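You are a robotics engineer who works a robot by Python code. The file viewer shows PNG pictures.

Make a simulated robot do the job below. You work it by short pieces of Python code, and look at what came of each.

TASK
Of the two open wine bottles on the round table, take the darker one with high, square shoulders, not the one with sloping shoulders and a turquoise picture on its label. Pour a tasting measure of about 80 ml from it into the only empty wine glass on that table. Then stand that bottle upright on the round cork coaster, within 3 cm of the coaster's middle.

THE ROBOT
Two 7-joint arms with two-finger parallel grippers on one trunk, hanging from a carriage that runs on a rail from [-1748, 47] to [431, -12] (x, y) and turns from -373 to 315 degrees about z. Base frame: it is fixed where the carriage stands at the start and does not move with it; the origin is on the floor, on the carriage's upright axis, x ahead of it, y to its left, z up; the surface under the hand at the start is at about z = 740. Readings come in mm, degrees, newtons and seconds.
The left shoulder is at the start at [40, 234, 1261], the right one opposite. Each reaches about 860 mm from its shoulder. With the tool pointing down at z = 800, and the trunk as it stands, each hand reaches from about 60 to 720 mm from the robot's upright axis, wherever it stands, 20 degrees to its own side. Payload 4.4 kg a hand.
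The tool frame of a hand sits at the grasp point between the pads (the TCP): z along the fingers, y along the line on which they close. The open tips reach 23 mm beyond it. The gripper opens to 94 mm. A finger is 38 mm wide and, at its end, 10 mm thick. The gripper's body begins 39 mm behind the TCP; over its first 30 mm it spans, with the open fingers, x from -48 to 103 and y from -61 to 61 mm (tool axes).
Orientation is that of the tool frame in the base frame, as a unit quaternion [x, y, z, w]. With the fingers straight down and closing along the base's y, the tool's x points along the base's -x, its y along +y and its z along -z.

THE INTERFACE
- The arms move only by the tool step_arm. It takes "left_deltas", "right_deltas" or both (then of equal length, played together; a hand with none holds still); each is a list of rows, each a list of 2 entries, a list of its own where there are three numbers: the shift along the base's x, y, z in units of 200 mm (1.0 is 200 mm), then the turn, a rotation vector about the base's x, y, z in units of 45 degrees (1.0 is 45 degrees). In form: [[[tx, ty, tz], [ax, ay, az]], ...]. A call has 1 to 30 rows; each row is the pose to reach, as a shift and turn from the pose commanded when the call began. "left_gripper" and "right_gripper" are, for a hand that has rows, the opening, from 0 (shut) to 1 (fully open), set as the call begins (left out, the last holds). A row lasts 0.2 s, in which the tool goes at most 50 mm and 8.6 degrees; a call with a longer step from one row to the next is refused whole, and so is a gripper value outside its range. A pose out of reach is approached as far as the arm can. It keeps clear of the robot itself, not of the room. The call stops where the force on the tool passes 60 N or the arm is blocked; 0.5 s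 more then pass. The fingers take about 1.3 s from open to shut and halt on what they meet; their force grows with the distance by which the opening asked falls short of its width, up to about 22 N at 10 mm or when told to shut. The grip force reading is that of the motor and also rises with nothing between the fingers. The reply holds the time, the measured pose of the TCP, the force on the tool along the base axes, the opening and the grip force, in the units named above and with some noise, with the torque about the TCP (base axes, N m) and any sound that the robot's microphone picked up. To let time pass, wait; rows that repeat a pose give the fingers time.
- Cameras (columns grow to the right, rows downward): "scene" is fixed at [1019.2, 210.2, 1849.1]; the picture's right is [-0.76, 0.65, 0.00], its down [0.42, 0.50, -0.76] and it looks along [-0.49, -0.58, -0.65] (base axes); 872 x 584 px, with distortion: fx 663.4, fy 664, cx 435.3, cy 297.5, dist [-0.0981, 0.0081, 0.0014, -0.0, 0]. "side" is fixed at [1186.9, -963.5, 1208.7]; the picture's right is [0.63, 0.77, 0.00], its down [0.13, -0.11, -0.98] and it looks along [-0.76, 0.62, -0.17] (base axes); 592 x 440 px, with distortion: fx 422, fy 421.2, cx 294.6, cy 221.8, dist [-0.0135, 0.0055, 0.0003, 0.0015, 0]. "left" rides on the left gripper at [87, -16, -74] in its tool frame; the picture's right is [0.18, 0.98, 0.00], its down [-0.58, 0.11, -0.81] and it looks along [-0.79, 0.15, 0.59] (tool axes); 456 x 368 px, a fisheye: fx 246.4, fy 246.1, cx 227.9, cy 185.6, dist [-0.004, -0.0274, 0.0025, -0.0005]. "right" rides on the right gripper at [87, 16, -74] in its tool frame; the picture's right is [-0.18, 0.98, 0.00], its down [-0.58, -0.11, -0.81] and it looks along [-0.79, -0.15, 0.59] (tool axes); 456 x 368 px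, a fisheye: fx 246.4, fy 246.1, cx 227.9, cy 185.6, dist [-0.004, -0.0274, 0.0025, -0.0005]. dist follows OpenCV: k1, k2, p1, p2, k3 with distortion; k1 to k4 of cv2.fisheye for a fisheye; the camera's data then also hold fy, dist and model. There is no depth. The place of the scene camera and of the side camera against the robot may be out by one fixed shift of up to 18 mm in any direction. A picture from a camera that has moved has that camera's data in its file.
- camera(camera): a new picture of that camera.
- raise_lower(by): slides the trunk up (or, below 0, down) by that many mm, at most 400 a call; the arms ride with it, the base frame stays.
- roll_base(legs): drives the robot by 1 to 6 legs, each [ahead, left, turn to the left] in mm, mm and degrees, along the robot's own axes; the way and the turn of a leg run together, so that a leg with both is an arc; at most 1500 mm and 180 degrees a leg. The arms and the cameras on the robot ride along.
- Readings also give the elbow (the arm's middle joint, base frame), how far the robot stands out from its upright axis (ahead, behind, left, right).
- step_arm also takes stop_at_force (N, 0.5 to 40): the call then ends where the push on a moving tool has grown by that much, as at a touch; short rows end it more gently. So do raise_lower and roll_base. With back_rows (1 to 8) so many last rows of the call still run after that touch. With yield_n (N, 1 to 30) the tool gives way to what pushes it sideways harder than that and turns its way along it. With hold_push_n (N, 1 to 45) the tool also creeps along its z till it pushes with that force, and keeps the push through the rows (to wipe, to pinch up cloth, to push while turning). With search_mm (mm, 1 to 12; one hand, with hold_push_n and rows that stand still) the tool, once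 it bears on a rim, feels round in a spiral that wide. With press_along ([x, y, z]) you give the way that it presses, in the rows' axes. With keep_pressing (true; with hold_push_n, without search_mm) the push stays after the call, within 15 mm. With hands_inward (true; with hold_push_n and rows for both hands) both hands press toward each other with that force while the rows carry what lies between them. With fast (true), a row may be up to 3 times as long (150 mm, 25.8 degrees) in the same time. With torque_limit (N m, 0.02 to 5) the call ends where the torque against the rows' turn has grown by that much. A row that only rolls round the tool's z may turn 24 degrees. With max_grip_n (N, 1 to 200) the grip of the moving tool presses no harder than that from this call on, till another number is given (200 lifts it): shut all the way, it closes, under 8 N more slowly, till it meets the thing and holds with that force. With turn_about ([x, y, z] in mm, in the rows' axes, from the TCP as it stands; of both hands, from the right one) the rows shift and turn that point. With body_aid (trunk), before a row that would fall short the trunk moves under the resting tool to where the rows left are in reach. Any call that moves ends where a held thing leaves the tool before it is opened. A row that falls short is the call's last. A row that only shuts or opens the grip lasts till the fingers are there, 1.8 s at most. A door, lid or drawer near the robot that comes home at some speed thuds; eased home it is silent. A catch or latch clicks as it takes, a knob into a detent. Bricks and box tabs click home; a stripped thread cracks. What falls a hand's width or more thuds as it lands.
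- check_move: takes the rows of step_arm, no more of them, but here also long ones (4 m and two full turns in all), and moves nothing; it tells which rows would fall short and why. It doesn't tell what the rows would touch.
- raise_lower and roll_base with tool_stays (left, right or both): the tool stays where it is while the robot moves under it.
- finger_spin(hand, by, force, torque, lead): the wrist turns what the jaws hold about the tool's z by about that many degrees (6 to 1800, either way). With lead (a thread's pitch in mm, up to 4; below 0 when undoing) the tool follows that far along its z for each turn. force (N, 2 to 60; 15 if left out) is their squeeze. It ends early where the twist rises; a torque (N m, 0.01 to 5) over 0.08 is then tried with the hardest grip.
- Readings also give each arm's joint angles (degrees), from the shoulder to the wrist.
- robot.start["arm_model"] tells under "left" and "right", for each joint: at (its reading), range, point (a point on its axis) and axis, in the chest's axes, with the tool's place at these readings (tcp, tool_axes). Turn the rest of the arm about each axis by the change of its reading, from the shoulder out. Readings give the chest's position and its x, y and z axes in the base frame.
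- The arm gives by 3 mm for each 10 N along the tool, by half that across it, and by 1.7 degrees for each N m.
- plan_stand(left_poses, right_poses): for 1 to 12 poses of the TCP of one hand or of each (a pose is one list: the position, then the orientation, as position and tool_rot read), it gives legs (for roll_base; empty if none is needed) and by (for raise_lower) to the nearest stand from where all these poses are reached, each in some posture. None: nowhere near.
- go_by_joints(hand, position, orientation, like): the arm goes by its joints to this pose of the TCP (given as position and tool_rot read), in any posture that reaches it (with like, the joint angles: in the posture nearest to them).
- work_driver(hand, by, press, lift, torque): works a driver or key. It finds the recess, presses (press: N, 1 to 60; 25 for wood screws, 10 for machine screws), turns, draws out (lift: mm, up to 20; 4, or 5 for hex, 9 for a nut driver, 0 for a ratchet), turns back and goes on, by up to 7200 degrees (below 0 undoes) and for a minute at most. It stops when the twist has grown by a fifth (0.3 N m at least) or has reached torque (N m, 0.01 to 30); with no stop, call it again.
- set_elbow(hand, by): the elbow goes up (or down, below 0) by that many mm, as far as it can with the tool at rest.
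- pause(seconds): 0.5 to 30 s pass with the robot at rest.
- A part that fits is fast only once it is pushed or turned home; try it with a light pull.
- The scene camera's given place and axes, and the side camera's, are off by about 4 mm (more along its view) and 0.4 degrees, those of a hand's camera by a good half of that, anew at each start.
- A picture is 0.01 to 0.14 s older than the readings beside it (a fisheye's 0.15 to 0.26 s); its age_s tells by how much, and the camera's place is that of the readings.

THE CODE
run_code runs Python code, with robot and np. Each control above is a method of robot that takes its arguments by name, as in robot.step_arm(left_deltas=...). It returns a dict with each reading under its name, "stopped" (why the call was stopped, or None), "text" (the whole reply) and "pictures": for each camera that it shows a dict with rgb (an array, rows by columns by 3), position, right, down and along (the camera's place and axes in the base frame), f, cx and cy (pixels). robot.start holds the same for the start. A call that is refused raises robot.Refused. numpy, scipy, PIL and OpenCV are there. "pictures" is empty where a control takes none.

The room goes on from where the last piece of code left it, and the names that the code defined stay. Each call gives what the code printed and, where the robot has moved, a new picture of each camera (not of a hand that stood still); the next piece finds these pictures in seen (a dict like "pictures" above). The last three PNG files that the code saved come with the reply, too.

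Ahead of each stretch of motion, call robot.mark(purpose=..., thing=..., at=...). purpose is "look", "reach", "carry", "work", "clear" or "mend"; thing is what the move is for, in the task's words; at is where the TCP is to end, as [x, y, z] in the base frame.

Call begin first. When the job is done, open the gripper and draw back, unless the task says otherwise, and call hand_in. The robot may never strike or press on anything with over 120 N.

Request:
begin()

```text
The code runs in /workdir/runs/start0.
t: 0.0
left_position: [624.9, 384.1, 1262.6]
left_tool_rot: [0.0, 1.0, -0.001, 0.0]
left_force: [1.0, 0.4, 0.6]
left_wrist_torque: [-0.01, 0.0, -0.01]
left_opening: 93.8
left_gripper_force: 0.1
left_joint angles: [119.9, 41.0, -118.7, 64.5, 113.3, -92.5, 18.4]
left_elbow: [305.4, 459.0, 1398.6]
right_position: [326.8, -403.8, 1231.9]
right_tool_rot: [-0.001, 1.0, 0.0, 0.0]
right_force: [0.1, -0.1, 0.8]
right_wrist_torque: [0.02, 0.01, -0.02]
right_opening: 94.0
right_gripper_force: 0.0
right_joint angles: [57.3, 81.6, -28.4, 129.5, 105.9, -115.2, 48.9]
right_elbow: [111.4, -602.7, 1248.2]
trunk travel left (down, up): [-398.0, 372.0]
robot x, y, heading: [-0.3, 0.5, -0.2]
stands out: [674.0, 94.0, 538.0, 679.0]
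chest position: [-0.3, -0.6, 1262.4]
chest axes: [[1.0, 0.0, 0.0], [0.0, 1.0, 0.0], [0.0, 0.0, 1.0]]
at 0 s; pictures: scene, right, left, side
```

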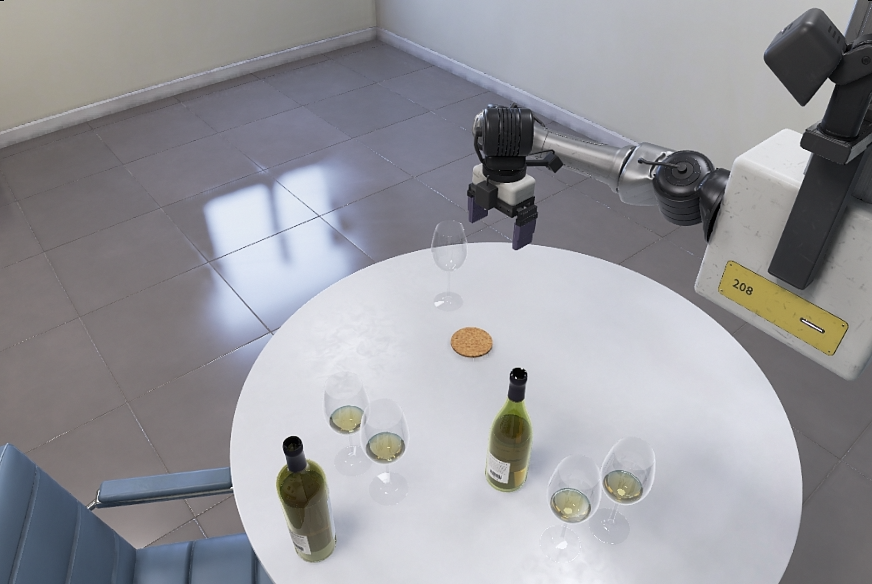

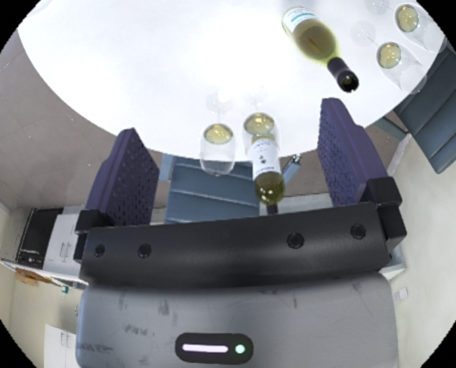

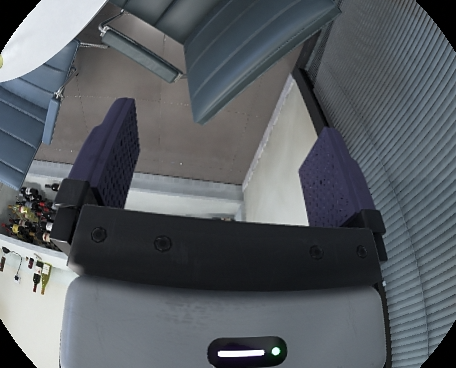

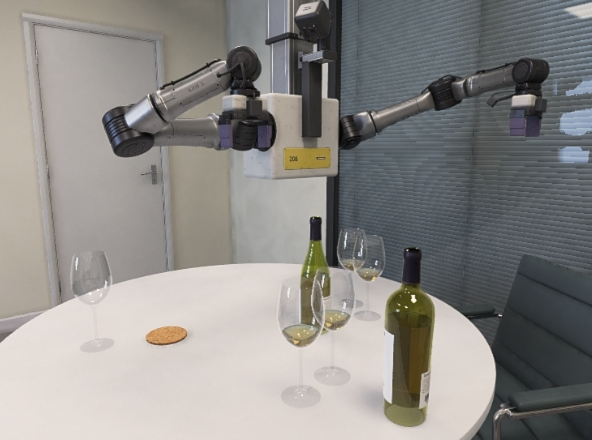

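```python
from PIL import Image
import cv2, json
S=robot.start
print(S.keys())
print(S['arm_model'])
P=S['pictures']
for k,v in P.items():
    print(k,{a:b for a,b in v.items() if a!='rgb'})
    Image.fromarray(v['rgb']).save(f'{k}0.png')
def crop(p,box,s,name):
    im=Image.fromarray(p['rgb']).crop(box); im=im.resize((im.width*s,im.height*s),Image.BICUBIC); im.save(name)
crop(P['scene'],(240,350,440,584),5,'a.png')
crop(P['scene'],(400,200,550,380),6,'b.png')
crop(P['side'],(260,200,460,440),5,'c.png')
```

```text
dict_keys(['stopped', 'text', 't', 'left_position', 'left_tool_rot', 'left_force', 'left_wrist_torque', 'left_opening', 'left_gripper_force', 'left_joint angles', 'left_elbow', 'right_position', 'right_tool_rot', 'right_force', 'right_wrist_torque', 'right_opening', 'right_gripper_force', 'right_joint angles', 'right_elbow', 'trunk travel left (down, up)', 'robot x, y, heading', 'stands out', 'chest position', 'chest axes', 'pictures', 'arm_model'])
{'left': {'at': [119.89, 40.96, -118.75, 64.53, 113.34, -92.52, 18.43], 'range': [[-66.0, 170.0], [-23.0, 147.0], [-147.0, 147.0], [2.0, 144.0], [-164.0, 164.0], [-115.0, 115.0], [-172.0, 172.0]], 'point': [[40.0, 161.4, 0.0], [40.0, 234.3, 0.0], [113.6, 308.0, 42.3], [308.3, 459.2, 136.9], [415.5, 453.7, 153.8], [625.3, 383.8, 163.6], [625.3, 383.8, 108.6]], 'axis': [[0.0, -1.0, 0.0], [-0.4984, 0.0, 0.867], [-0.6547, -0.6556, -0.3763], [0.1636, 0.3632, -0.9173], [-0.9478, 0.3158, -0.044], [-0.3161, -0.9487, 0.0], [0.0, 0.0, 1.0]], 'slides': [False, False, False, False, False, False, False], 'tcp': [625.3, 383.8, 1.6], 'tool_axes': [[-1.0, 0.0, 0.0], [0.0, 1.0, 0.0], [0.0, 0.0, -1.0]]}, 'right': {'at': [57.34, 81.63, -28.44, 129.53, 105.94, -115.16, 48.92], 'range': [[-66.0, 170.0], [-23.0, 147.0], [-147.0, 147.0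], [2.0, 144.0], [-164.0, 164.0], [-115.0, 115.0], [-172.0, 172.0]], 'point': [[40.0, -161.4, 0.0], [40.0, -234.4, 0.0], [53.8, -345.5, -8.8], [113.1, -602.7, -14.2], [195.3, -554.0, 37.8], [326.8, -402.8, 131.9], [326.8, -402.8, 76.9]], 'axis': [[0.0, -1.0, 0.0], [-0.5396, 0.0, -0.8419], [0.1226, -0.9893, -0.0786], [-0.4754, -0.128, 0.8704], [0.5939, 0.6832, 0.4248], [0.7546, -0.6561, 0.0002], [-0.0001, -0.0005, -1.0]], 'slides': [False, False, False, False, False, False, False], 'tcp': [326.7, -402.9, -30.1], 'tool_axes': [[-1.0, -0.0013, 0.0001], [-0.0013, 1.0, -0.0005], [-0.0001, -0.0005, -1.0]]}}
scene {'position': array([1019.2,  210.2, 1849.1]), 'right': array([-0.7599,  0.65  ,  0.    ]), 'down': array([ 0.4235,  0.4951, -0.7586]), 'along': array([-0.4932, -0.5765, -0.6515]), 'f': 663.4, 'cx': 435.3, 'cy': 297.5, 'fy': 664.0, 'dist': array([-0.0981,  0.0081,  0.0014, -0.    ,  0.    ]), 'model': 'radial', 'age_s': 0.027}
right {'position': array([ 239.1, -386.8, 1305.1]), 'right': array([1.836e-01, 9.830e-01, 9.000e-04]), 'down': array([ 0.5808, -0.1093,  0.8067]), 'along': array([ 0.793 , -0.1476, -0.591 ]), 'f': 246.4, 'cx': 227.9, 'cy': 185.6, 'fy': 246.1, 'dist': array([-0.004 , -0.0274,  0.0025, -0.0005]), 'model': 'fisheye', 'age_s': 0.232}
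left {'position': array([ 538.3,  367.8, 1337.2]), 'right': array([-1.847e-01,  9.828e-01, -3.000e-04]), 'down': array([0.5816, 0.1096, 0.8061]), 'along': array([ 0.7923,  0.1487, -0.5918]), 'f': 246.4, 'cx': 227.9, 'cy': 185.6, 'fy': 246.1, 'dist': array([-0.004 , -0.0274,  0.0025, -0.0005]), 'model': 'fisheye', 'age_s': 0.19}
side {'position': array([1186.9, -963.5, 1208.7]), 'right': array([0.6344, 0.773 , 0.    ]), 'down': array([ 0.1338, -0.1098, -0.9849]), 'along': array([-0.7613,  0.6249, -0.1731]), 'f': 422.0, 'cx': 294.6, 'cy': 221.8, 'fy': 421.2, 'dist': array([-0.0135,  0.0055,  0.0003,  0.0015,  0.    ]), 'model': 'radial', 'age_s': 0.032}
at 0 s; pictures: a.png, b.png, c.png
```

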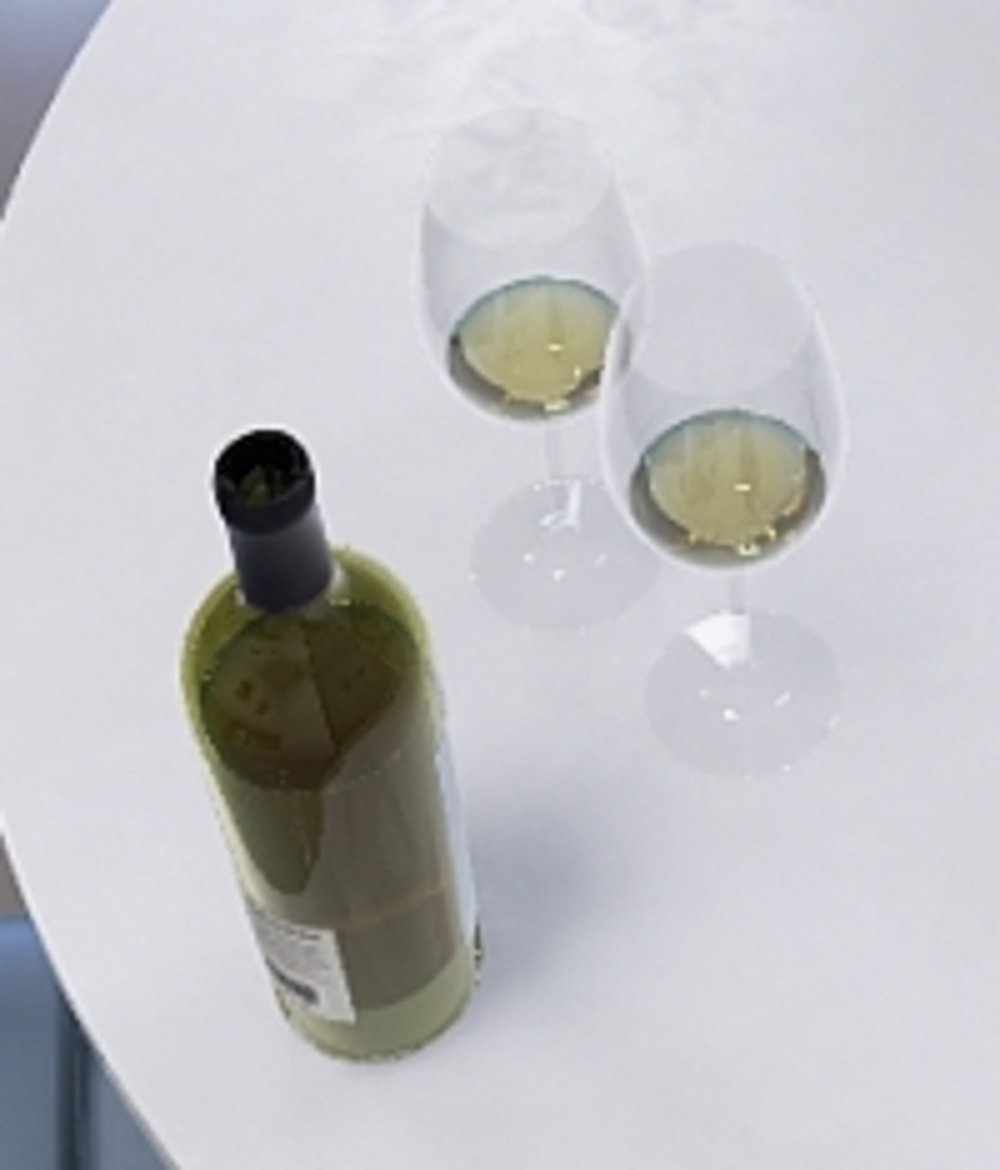

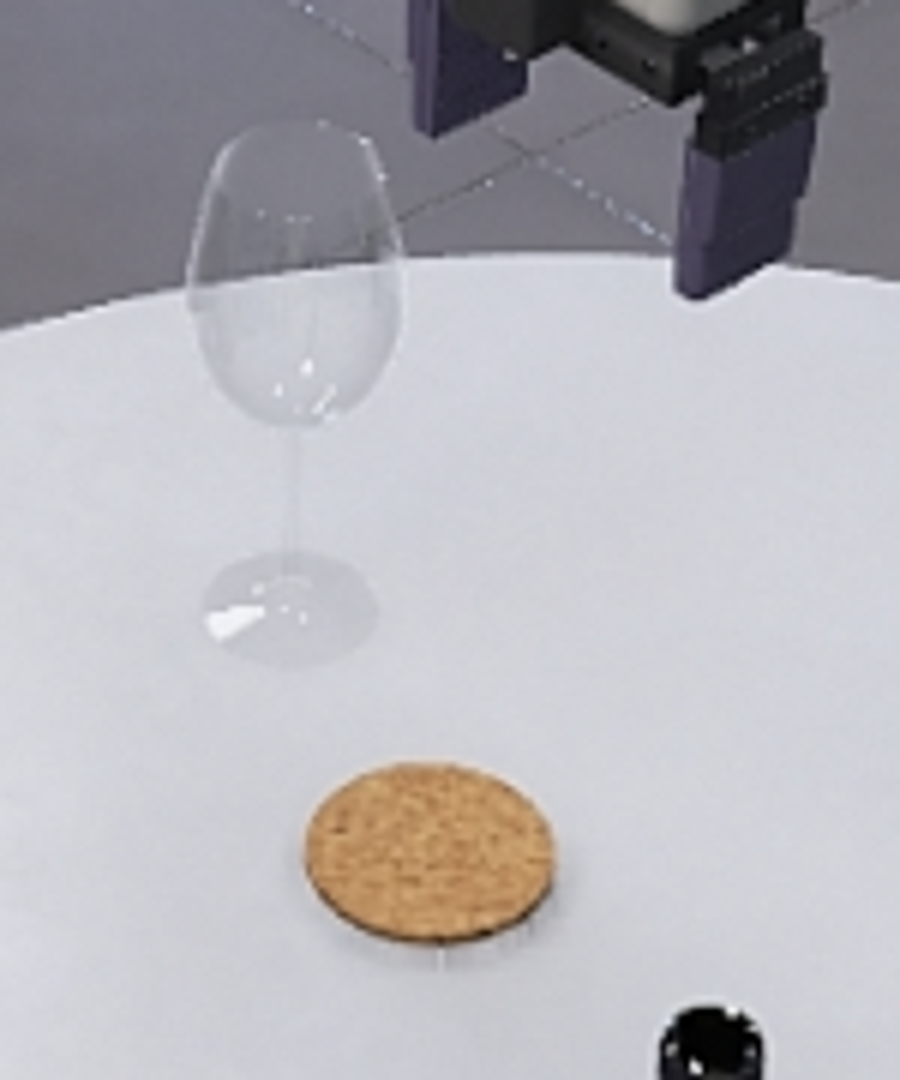

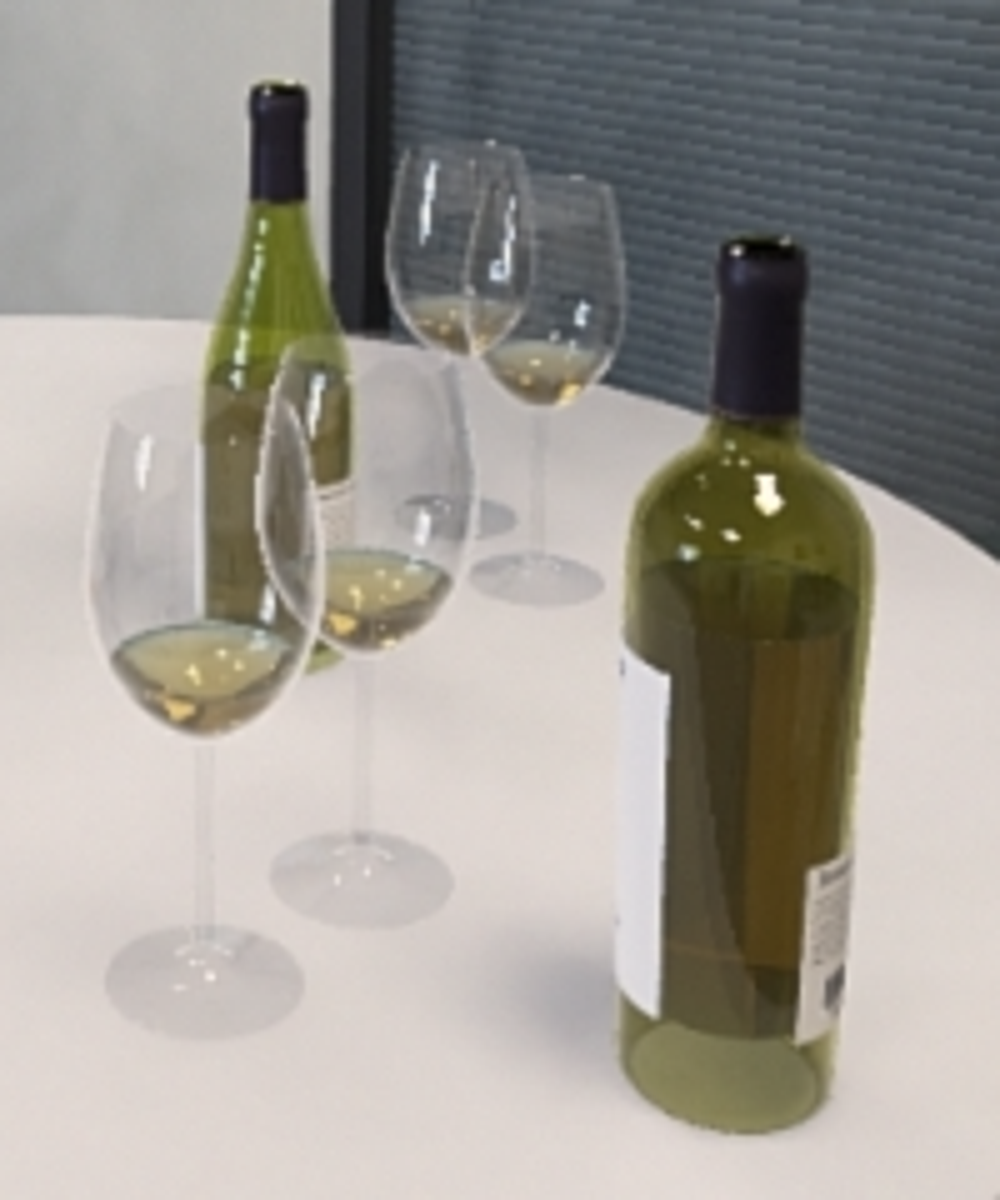

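```python
from scipy.spatial.transform import Rotation as Rot
from scipy.optimize import least_squares
def K(p): return np.array([[p['f'],0,p['cx']],[0,p['fy'],p['cy']],[0,0,1.]])
def Rm(p): return np.array([p['right'],p['down'],p['along']])
def ray(p,u,v):
    pt=np.array([[[u,v]]],float)
    if p['model']=='fisheye': n=cv2.fisheye.undistortPoints(pt,K(p),np.array(p['dist']))[0,0]
    else: n=cv2.undistortPoints(pt,K(p),np.array(p['dist']))[0,0]
    d=Rm(p).T@np.array([n[0],n[1],1.]); return np.array(p['position']),d/np.linalg.norm(d)
def proj(p,X):
    X=np.atleast_2d(np.array(X,float)); c=(X-p['position'])@Rm(p).T
    if p['model']=='fisheye':
        r=np.hypot(c[:,0],c[:,1]); th=np.arctan2(r,c[:,2]); k=p['dist']
        td=th*(1+k[0]*th**2+k[1]*th**4+k[2]*th**6+k[3]*th**8)
        return np.c_[p['f']*td*c[:,0]/r+p['cx'],p['fy']*td*c[:,1]/r+p['cy']]
    return cv2.projectPoints(c.reshape(-1,1,3),np.zeros(3),np.zeros(3),K(p),np.array(p['dist']))[0][:,0]
def onz(p,u,v,z):
    o,d=ray(p,u,v); return o+d*(z-o[2])/d[2]
def tri(*obs):
    A=np.zeros((3,3));b=np.zeros(3);rs=[]
    for p,u,v in obs:
        o,d=ray(p,u,v);M=np.eye(3)-np.outer(d,d);A+=M;b+=M@o;rs.append((o,M))
    X=np.linalg.solve(A,b);return X.round(1),[round(np.linalg.norm(M@(X-o)),1) for o,M in rs]
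sc,sd,rh=P['scene'],P['side'],P['right']
def c2(box,s,x,y): return (box[0]+(x+.5)/s-.5, box[1]+(y+.5)/s-.5)
A=lambda x,y:c2((240,350),5,x,y); B=lambda x,y:c2((400,200),6,x,y); C=lambda x,y:c2((260,200),5,x,y)
print('mouth',tri((sc,*A(263,468)),(sd,*C(762,247))))
print('coaster',tri((sc,*B(430,850)),(sd,166.5,334)))
print('empty foot',tri((sc,*B(291,607)),(sd,97.5,345)))
print('g1 foot',tri((sc,*A(565,553)),(sd,*C(205,982))))
print('g2 foot',tri((sc,*A(745,693)),(sd,*C(362,879))))
print('other mouth',tri((sc,518,373),(sd,*C(279,88))))
print('g3 foot',tri((sc,560,543),(sd,*C(537,579))))
print('g4 foot',tri((sc,609,526),(sd,*C(455,516))))
crop(sd,(50,235,210,365),7,'a.png')
crop(rh,(170,70,330,230),6,'b.png')
crop(sd,(190,30,350,190),6,'c.png')
```

```text
mouth (array([ 788.9, -387.5, 1044.8]), [np.float64(0.5), np.float64(0.5)])
coaster (array([ 226. , -586.3,  751.7]), [np.float64(0.9), np.float64(0.9)])
empty foot (array([ 168.4, -734.4,  746.9]), [np.float64(0.0), np.float64(0.0)])
g1 foot (array([ 633.3, -494.5,  746.9]), [np.float64(0.2), np.float64(0.2)])
g2 foot (array([ 617.9, -396.8,  746.5]), [np.float64(0.3), np.float64(0.3)])
other mouth (array([ 426. , -272. , 1039.3]), [np.float64(0.7), np.float64(0.7)])
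g3 foot (array([ 455.8, -102.9,  748.5]), [np.float64(0.0), np.float64(0.0)])
g4 foot (array([360.7, -66.4, 747.9]), [np.float64(1.0), np.float64(1.0)])
at 0 s; pictures: a.png, b.png, c.png
```

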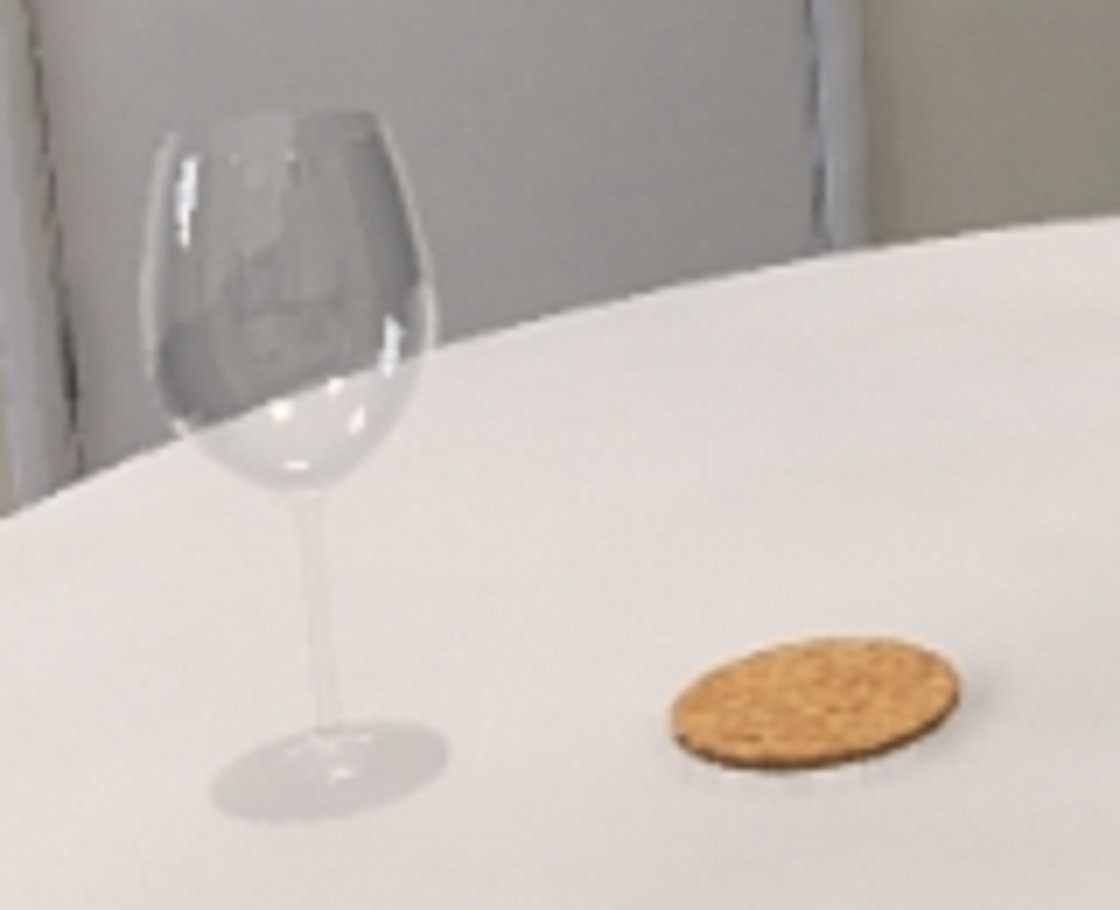

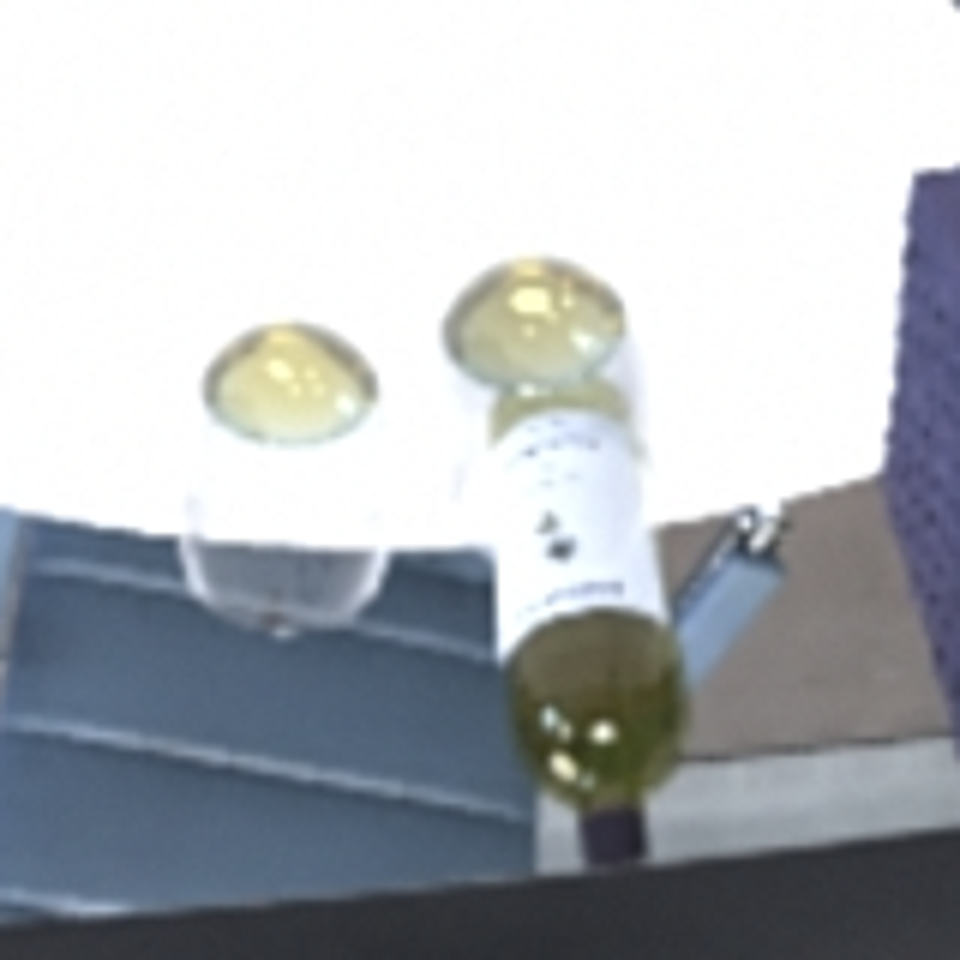

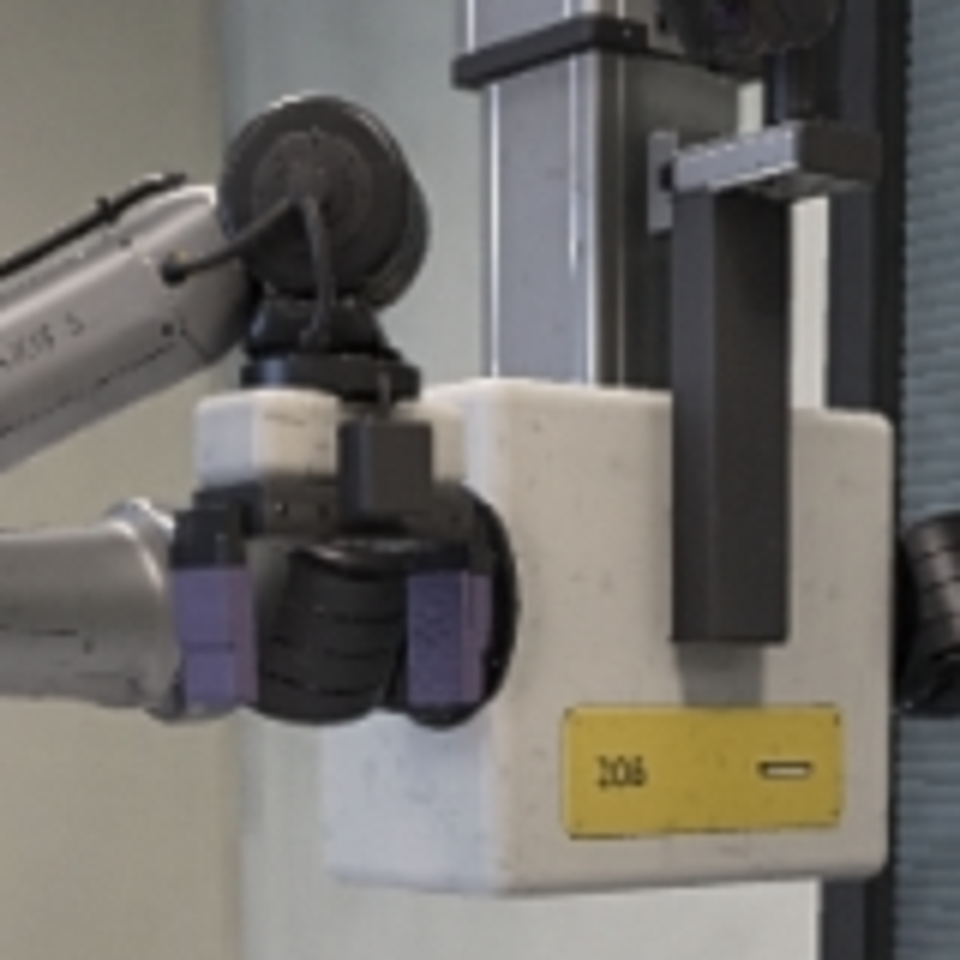

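```python
from PIL import ImageDraw
def over(p,box,s,name,lines=(),pts=(),img=None):
    im=Image.fromarray(p['rgb'] if img is None else img).crop(box); im=im.resize((im.width*s,im.height*s),Image.BICUBIC)
    d=ImageDraw.Draw(im)
    f=lambda X:[((u-box[0]+.5)*s-.5,(v-box[1]+.5)*s-.5) for u,v in proj(p,X)]
    for L in lines: d.line(f(L),fill=(255,0,0),width=1)
    for X in pts:
        (x,y),=f(X); d.ellipse([x-3,y-3,x+3,y+3],outline=(0,255,0))
    im.save(name)
def fingers(pos,q,op):
    R=Rot.from_quat(q); L=[]
    for s in(1,-1):
        y0,y1=s*op/2,s*(op/2+10)
        L.append(R.apply([[-19,y0,23],[19,y0,23],[19,y1,23],[-19,y1,23],[-19,y0,23]])+pos)
        L.append(R.apply([[-19,y0,23],[-19,y0,-39],[19,y0,-39],[19,y0,23]])+pos)
    return L
def avg(cam,n=6):
    ps=[robot.camera(camera=cam)['pictures'][cam] for i in range(n)]
    p=dict(ps[-1]); p['rgb']=np.mean([q['rgb'].astype(float) for q in ps],0).round().astype(np.uint8); return p
sc=avg('scene');sd=avg('side');rh=avg('right')
Lr=fingers(np.array(S['right_position']),S['right_tool_rot'],94);Ll=fingers(np.array(S['left_position']),S['left_tool_rot'],94)
over(sc,(455,170,555,260),10,'a.png',Lr)
over(sd,(205,95,285,165),12,'b.png',Lr)
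over(sd,(490,85,560,150),12,'c.png',Ll)
print(robot.camera(camera='side')['text'])
```

```text
taken
at 0 s; pictures: a.png, b.png, c.png
```

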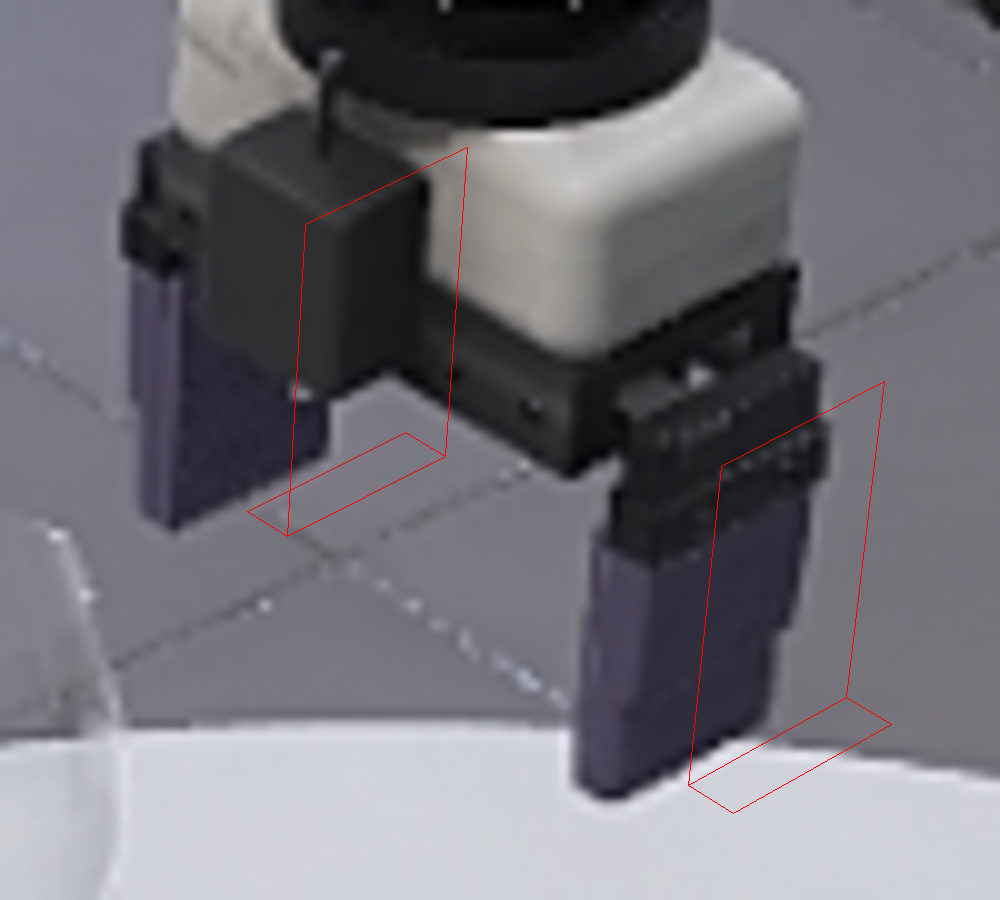

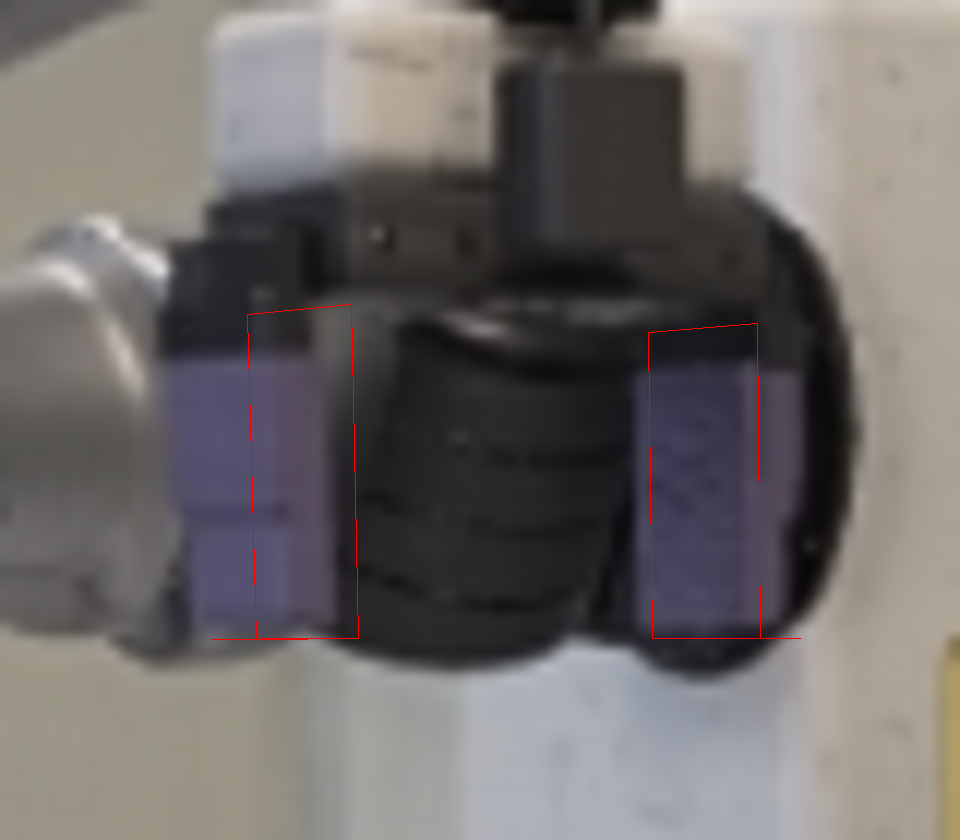

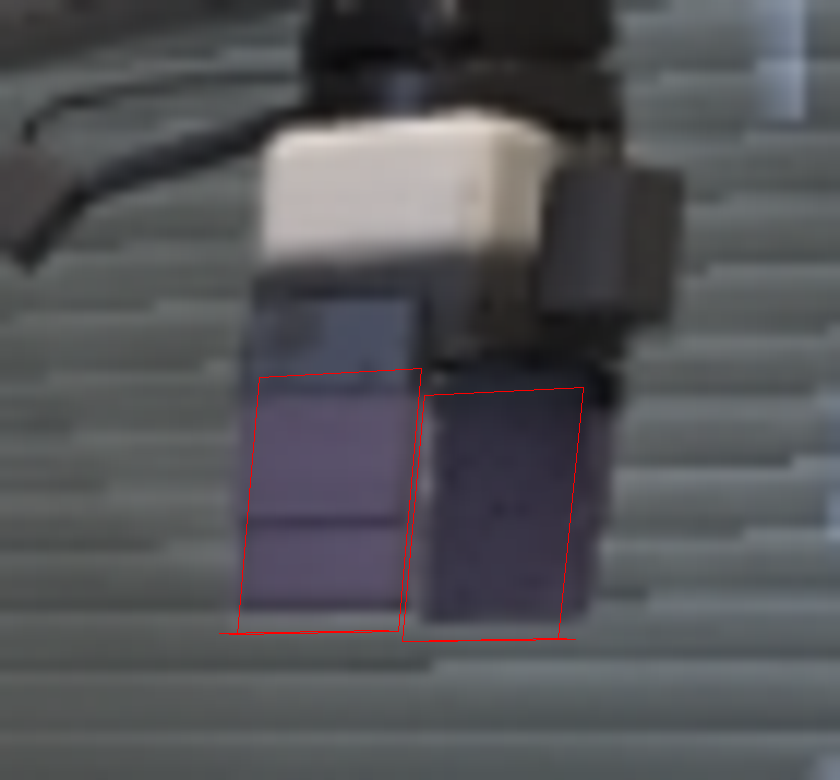

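```python
Xr=np.array(S['right_position'])-[0,0,23];Xl=np.array(S['left_position'])-[0,0,23]
def res(s):
    return np.r_[(proj(sc,Xr+s)-proj(sc,Xr))[0]-[-11.7,-0.7],(proj(sd,Xr+s)-proj(sd,Xr))[0]-[-1.5,-.9],(proj(sd,Xl+s)-proj(sd,Xl))[0]-[1.3,-1.6]]
r=least_squares(res,[0,0,0]);print(r.x,r.fun)
SH=r.x.copy()
def fix(p):
    q=dict(p);q['position']=np.array(p['position'])-SH;return q
sc_,sd_=fix(sc),fix(sd)
def circ(c,r,n=(0,0,1)):
    n=np.array(n,float);n/=np.linalg.norm(n);a=np.cross(n,[1,.1,.01]);a/=np.linalg.norm(a);b=np.cross(n,a)
    t=np.linspace(0,2*np.pi,49)[:,None];return np.array(c)+r*(np.cos(t)*a+np.sin(t)*b)
bot=np.array([788.9,-387.5,1044.8])-SH
gl=np.array([168.4,-734.4,746.9])-SH;co=np.array([226,-586.3,751.7])-SH
g1=np.array([633.3,-494.5,746.9])-SH;g2=np.array([617.9,-396.8,746.5])-SH;ob=np.array([426,-272,1039.3])-SH
g3=np.array([455.8,-102.9,748.5])-SH;g4=np.array([360.7,-66.4,747.9])-SH
print(bot,gl,co,g1,g2,ob,g3,g4)
ZT=741
Lb=[circ([bot[0],bot[1],z],r) for z,r in[(ZT+3,37),(ZT+100,37),(ZT+180,37),(ZT+200,37),(ZT+245,14),(bot[2],14)]]
Lo=[circ([ob[0],ob[1],z],r) for z,r in[(ZT+3,40),(ob[2],14)]]
Lg=[circ([g[0],g[1],z],r) for g in(g1,g2,g3,g4,gl) for z,r in[(ZT+1,36),(ZT+225,31)]]
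over(sd_,(260,200,460,440),5,'a.png',Lb+Lo+Lg)
over(sc_,(240,350,440,584),5,'b.png',Lb+Lg)
over(rh,(170,0,456,230),4,'c.png',Lb+Lo+Lg)
```

```text
[ 13.02226917 -13.91303155   1.47677966] [ 0.41839343 -0.76930102 -0.47125442  0.2611355   1.30324056  0.94204652]
[ 775.87773083 -373.58696845 1043.32322034] [ 155.37773083 -720.48696845  745.42322034] [ 212.97773083 -572.38696845  750.22322034] [ 620.27773083 -480.58696845  745.42322034] [ 604.87773083 -382.88696845  745.02322034] [ 412.97773083 -258.08696845 1037.82322034] [442.77773083 -88.98696845 747.02322034] [347.67773083 -52.48696845 746.42322034]
at 0 s; pictures: a.png, b.png, c.png
```

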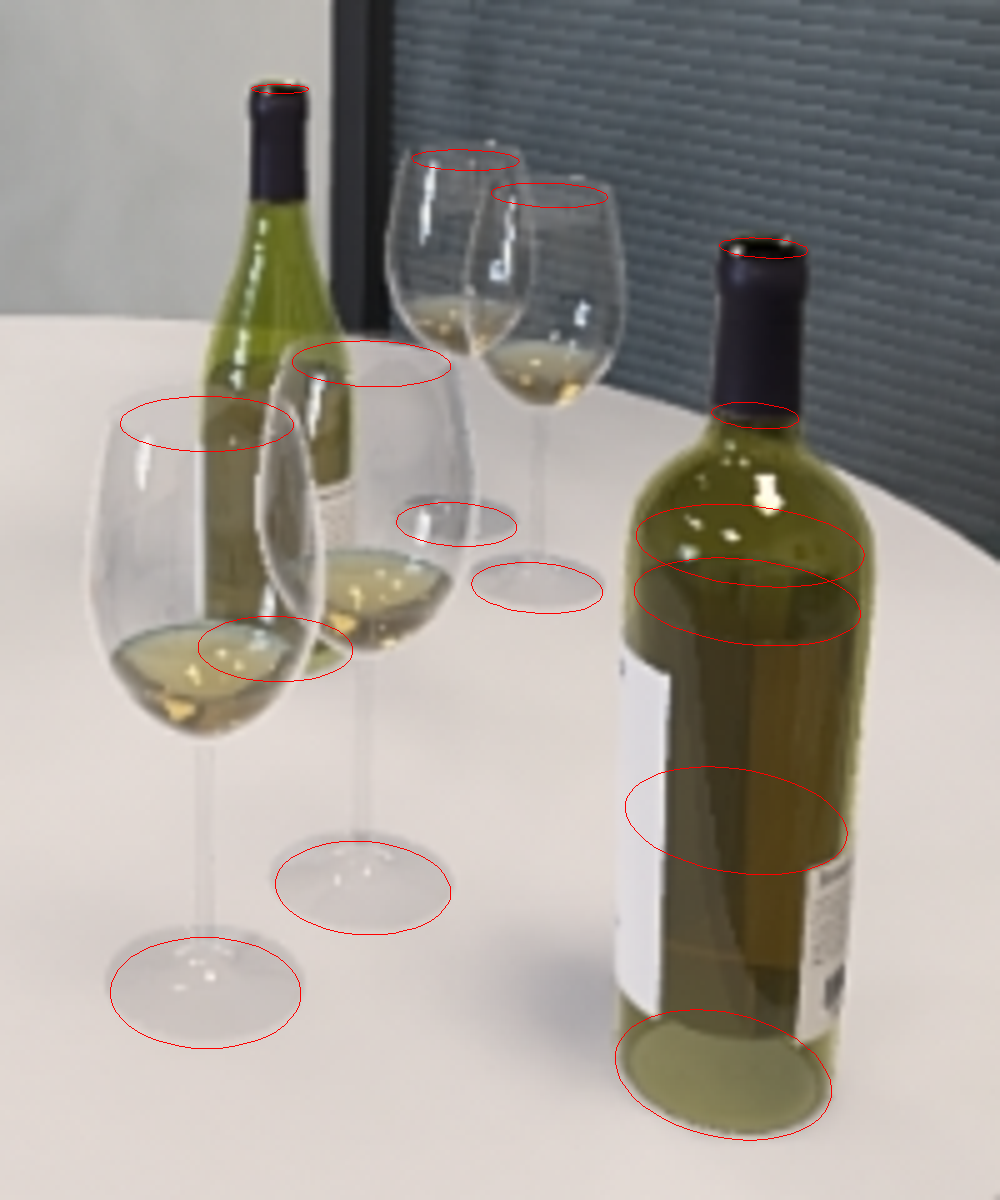

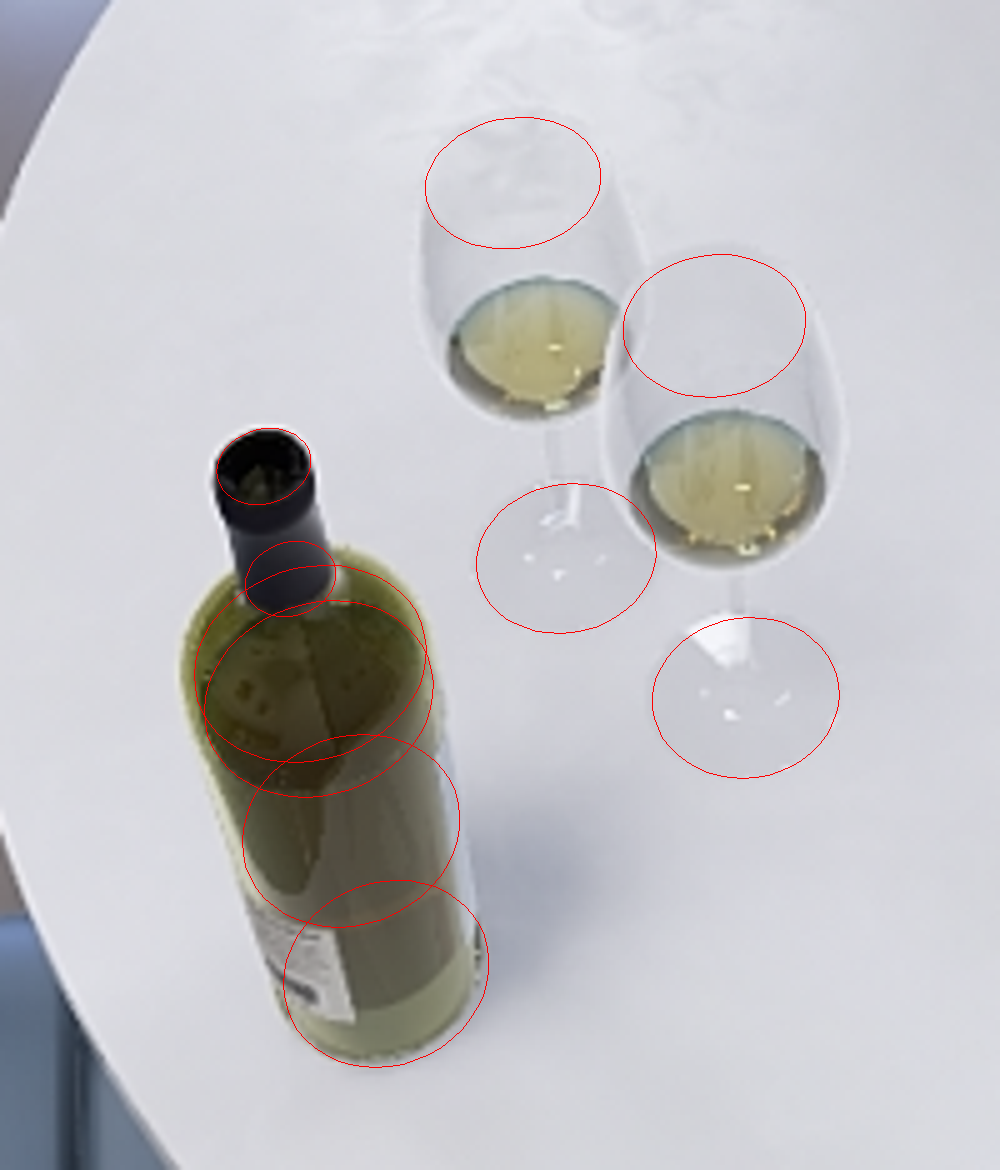

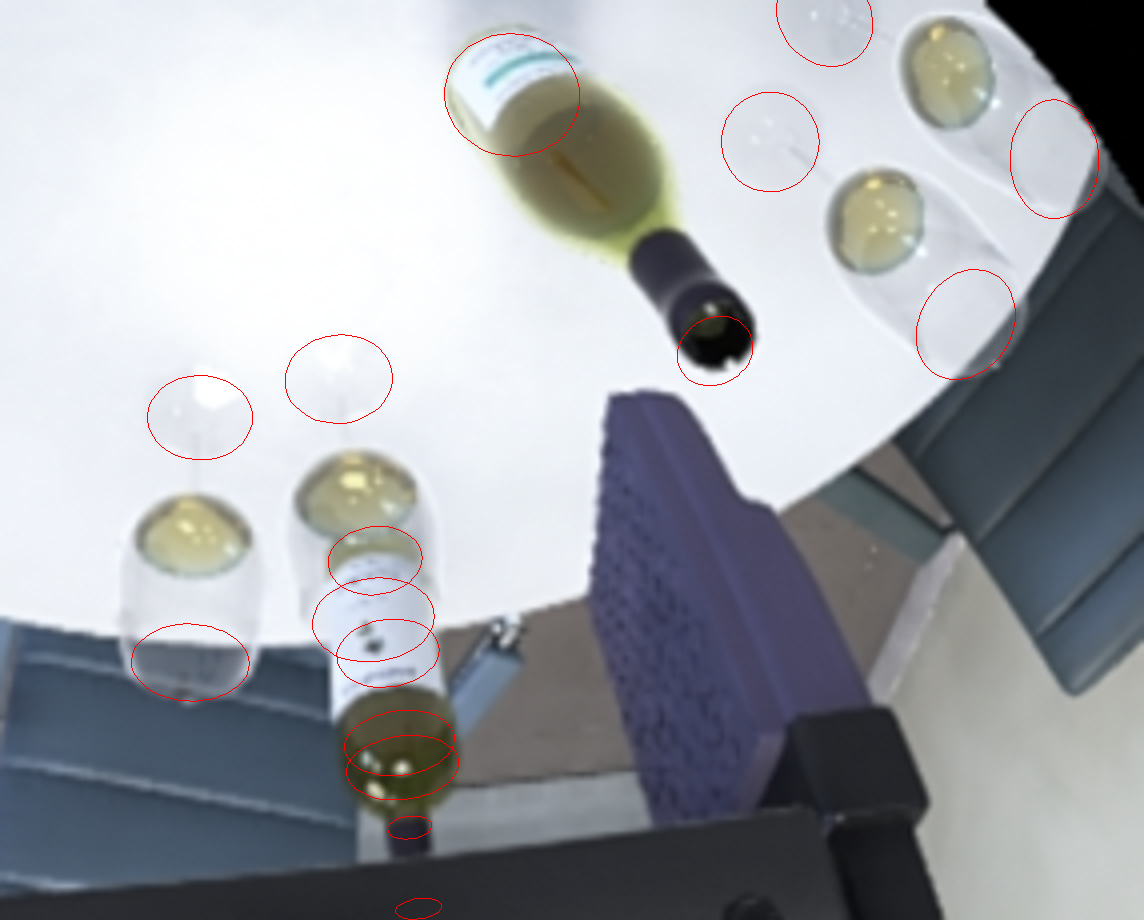

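```python
AM=S['arm_model']
def fk(h,q):
    m=AM[h];R=np.eye(3);t=np.zeros(3);pts=[]
    for i in range(7):
        p=np.array(m['point'][i]);a=np.array(m['axis'][i]);a=a/np.linalg.norm(a)
        pts.append(R@p+t)
        Ri=Rot.from_rotvec(a*np.radians(q[i]-m['at'][i])).as_matrix()
        t=t+R@(p-Ri@p);R=R@Ri
    return R@np.array(m['tcp'])+t,R@np.array(m['tool_axes']).T,np.array(pts)
def sideR(head,roll=0,up=1):
    z=np.array([np.cos(np.radians(head)),np.sin(np.radians(head)),0]);x=np.array([0,0,1.*up]);y=np.cross(z,x)
    return Rot.from_rotvec(z*np.radians(roll))*Rot.from_matrix(np.c_[x,y,z])
for h in('left','right'):
    print(h,fk(h,[0,0,0,0,0,0,0]))
r=robot.check_move(left_deltas=[[[0,-1,-0.5],[-1,0,0]]]);print(r)
for hd in(-90,-70):
  for up in(1,-1):
    print(hd,up,robot.plan_stand(left_poses=[[776,-374,865,*sideR(hd,0,up).as_quat()],[776,-374,1130,*sideR(hd,0,up).as_quat()]])['text'])
for hd in(90,80):
  for up in(1,-1):
    print(hd,up,robot.plan_stand(right_poses=[[776,-374,865,*sideR(hd,0,up).as_quat()],[776,-374,1130,*sideR(hd,0,up).as_quat()]])['text'])
# table edge
E=np.array([onz(sc_,u,v,742) for u,v in[(231,450),(245,385),(300,308),(400,255),(500,242),(620,265),(720,322),(790,420),(802,500),(793,580),(270,580)]])
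r=least_squares(lambda c:np.hypot(E[:,0]-c[0],E[:,1]-c[1])-c[2],[300,-400,550]);print(r.x,r.fun.round(1));TB=r.x
crop(sd,(370,238,450,436),6,'a.png');crop(sd,(270,262,366,416),8,'b.png');crop(sd,(90,0,592,200),3,'c.png')
```

```text
left (array([  40.07859043,  234.36628188, -862.04782696]), array([[-9.99999996e-01, -8.70652254e-05, -3.24754557e-05],
       [-8.70688908e-05,  9.99999990e-01,  1.12881740e-04],
       [ 3.24656273e-05,  1.12884567e-04, -9.99999993e-01]]), array([[  40.        ,  161.4       ,    0.        ],
       [  40.        ,  234.3       ,    0.        ],
       [  39.99714495,  234.30796829, -112.41859245],
       [  71.23221455,  234.34670239, -374.60756805],
       [  40.02354299,  234.31934941, -478.69271623],
       [  40.08385145,  234.34799503, -700.04782808],
       [  40.0820653 ,  234.35420353, -755.0478277 ]]))
right (array([  39.99310913, -234.42714992, -862.01505507]), array([[-1.00000085e+00, -8.21265424e-05, -2.86621736e-06],
       [-8.21765143e-05,  1.00000097e+00, -8.07230515e-06],
       [ 2.21688286e-06, -8.20207649e-06, -1.00000013e+00]]), array([[  40.        , -161.4       ,    0.        ],
       [  40.        , -234.4       ,    0.        ],
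       [  40.04348679, -234.379608  , -112.29909925],
       [  71.25264864, -234.40680685, -374.45072995],
       [  39.98167064, -234.35680525, -478.63639804],
       [  40.05856967, -234.39334607, -700.01501659],
       [  40.08277238, -234.37989498, -755.01500962]]))
{'stopped': None, 'text': 'every row is in reach', 'every row is in reach': '', 'pictures': {}}
-90 1 legs: [[344.2, -9.4, 0.0], [0.0, 0.0, -30.0]]
by: -100.0
-90 -1 legs: [[344.2, -9.4, 0.0], [0.0, 0.0, -30.0]]
by: -100.0
-70 1 legs: [[401.2, -10.9, 0.0], [0.0, 0.0, -15.0]]
by: -100.0
-70 -1 legs: [[401.2, -10.9, 0.0], [0.0, 0.0, -15.0]]
by: -100.0
90 1 legs: [[364.5, -9.9, 0.0]]
by: -100.0
90 -1 legs: [[364.5, -9.9, 0.0]]
by: -100.0
80 1 legs: [[326.3, -8.9, 0.0]]
by: -100.0
80 -1 legs: [[326.3, -8.9, 0.0]]
by: -100.0
[ 274.35297901 -368.69867065  601.96752883] [-2.9 -2.5  2.2  2.5  1.3 -1.9  1.3 -3.6 -7.6 11.   0.3]
at 0 s; pictures: scene, side, a.png, b.png, c.png
```

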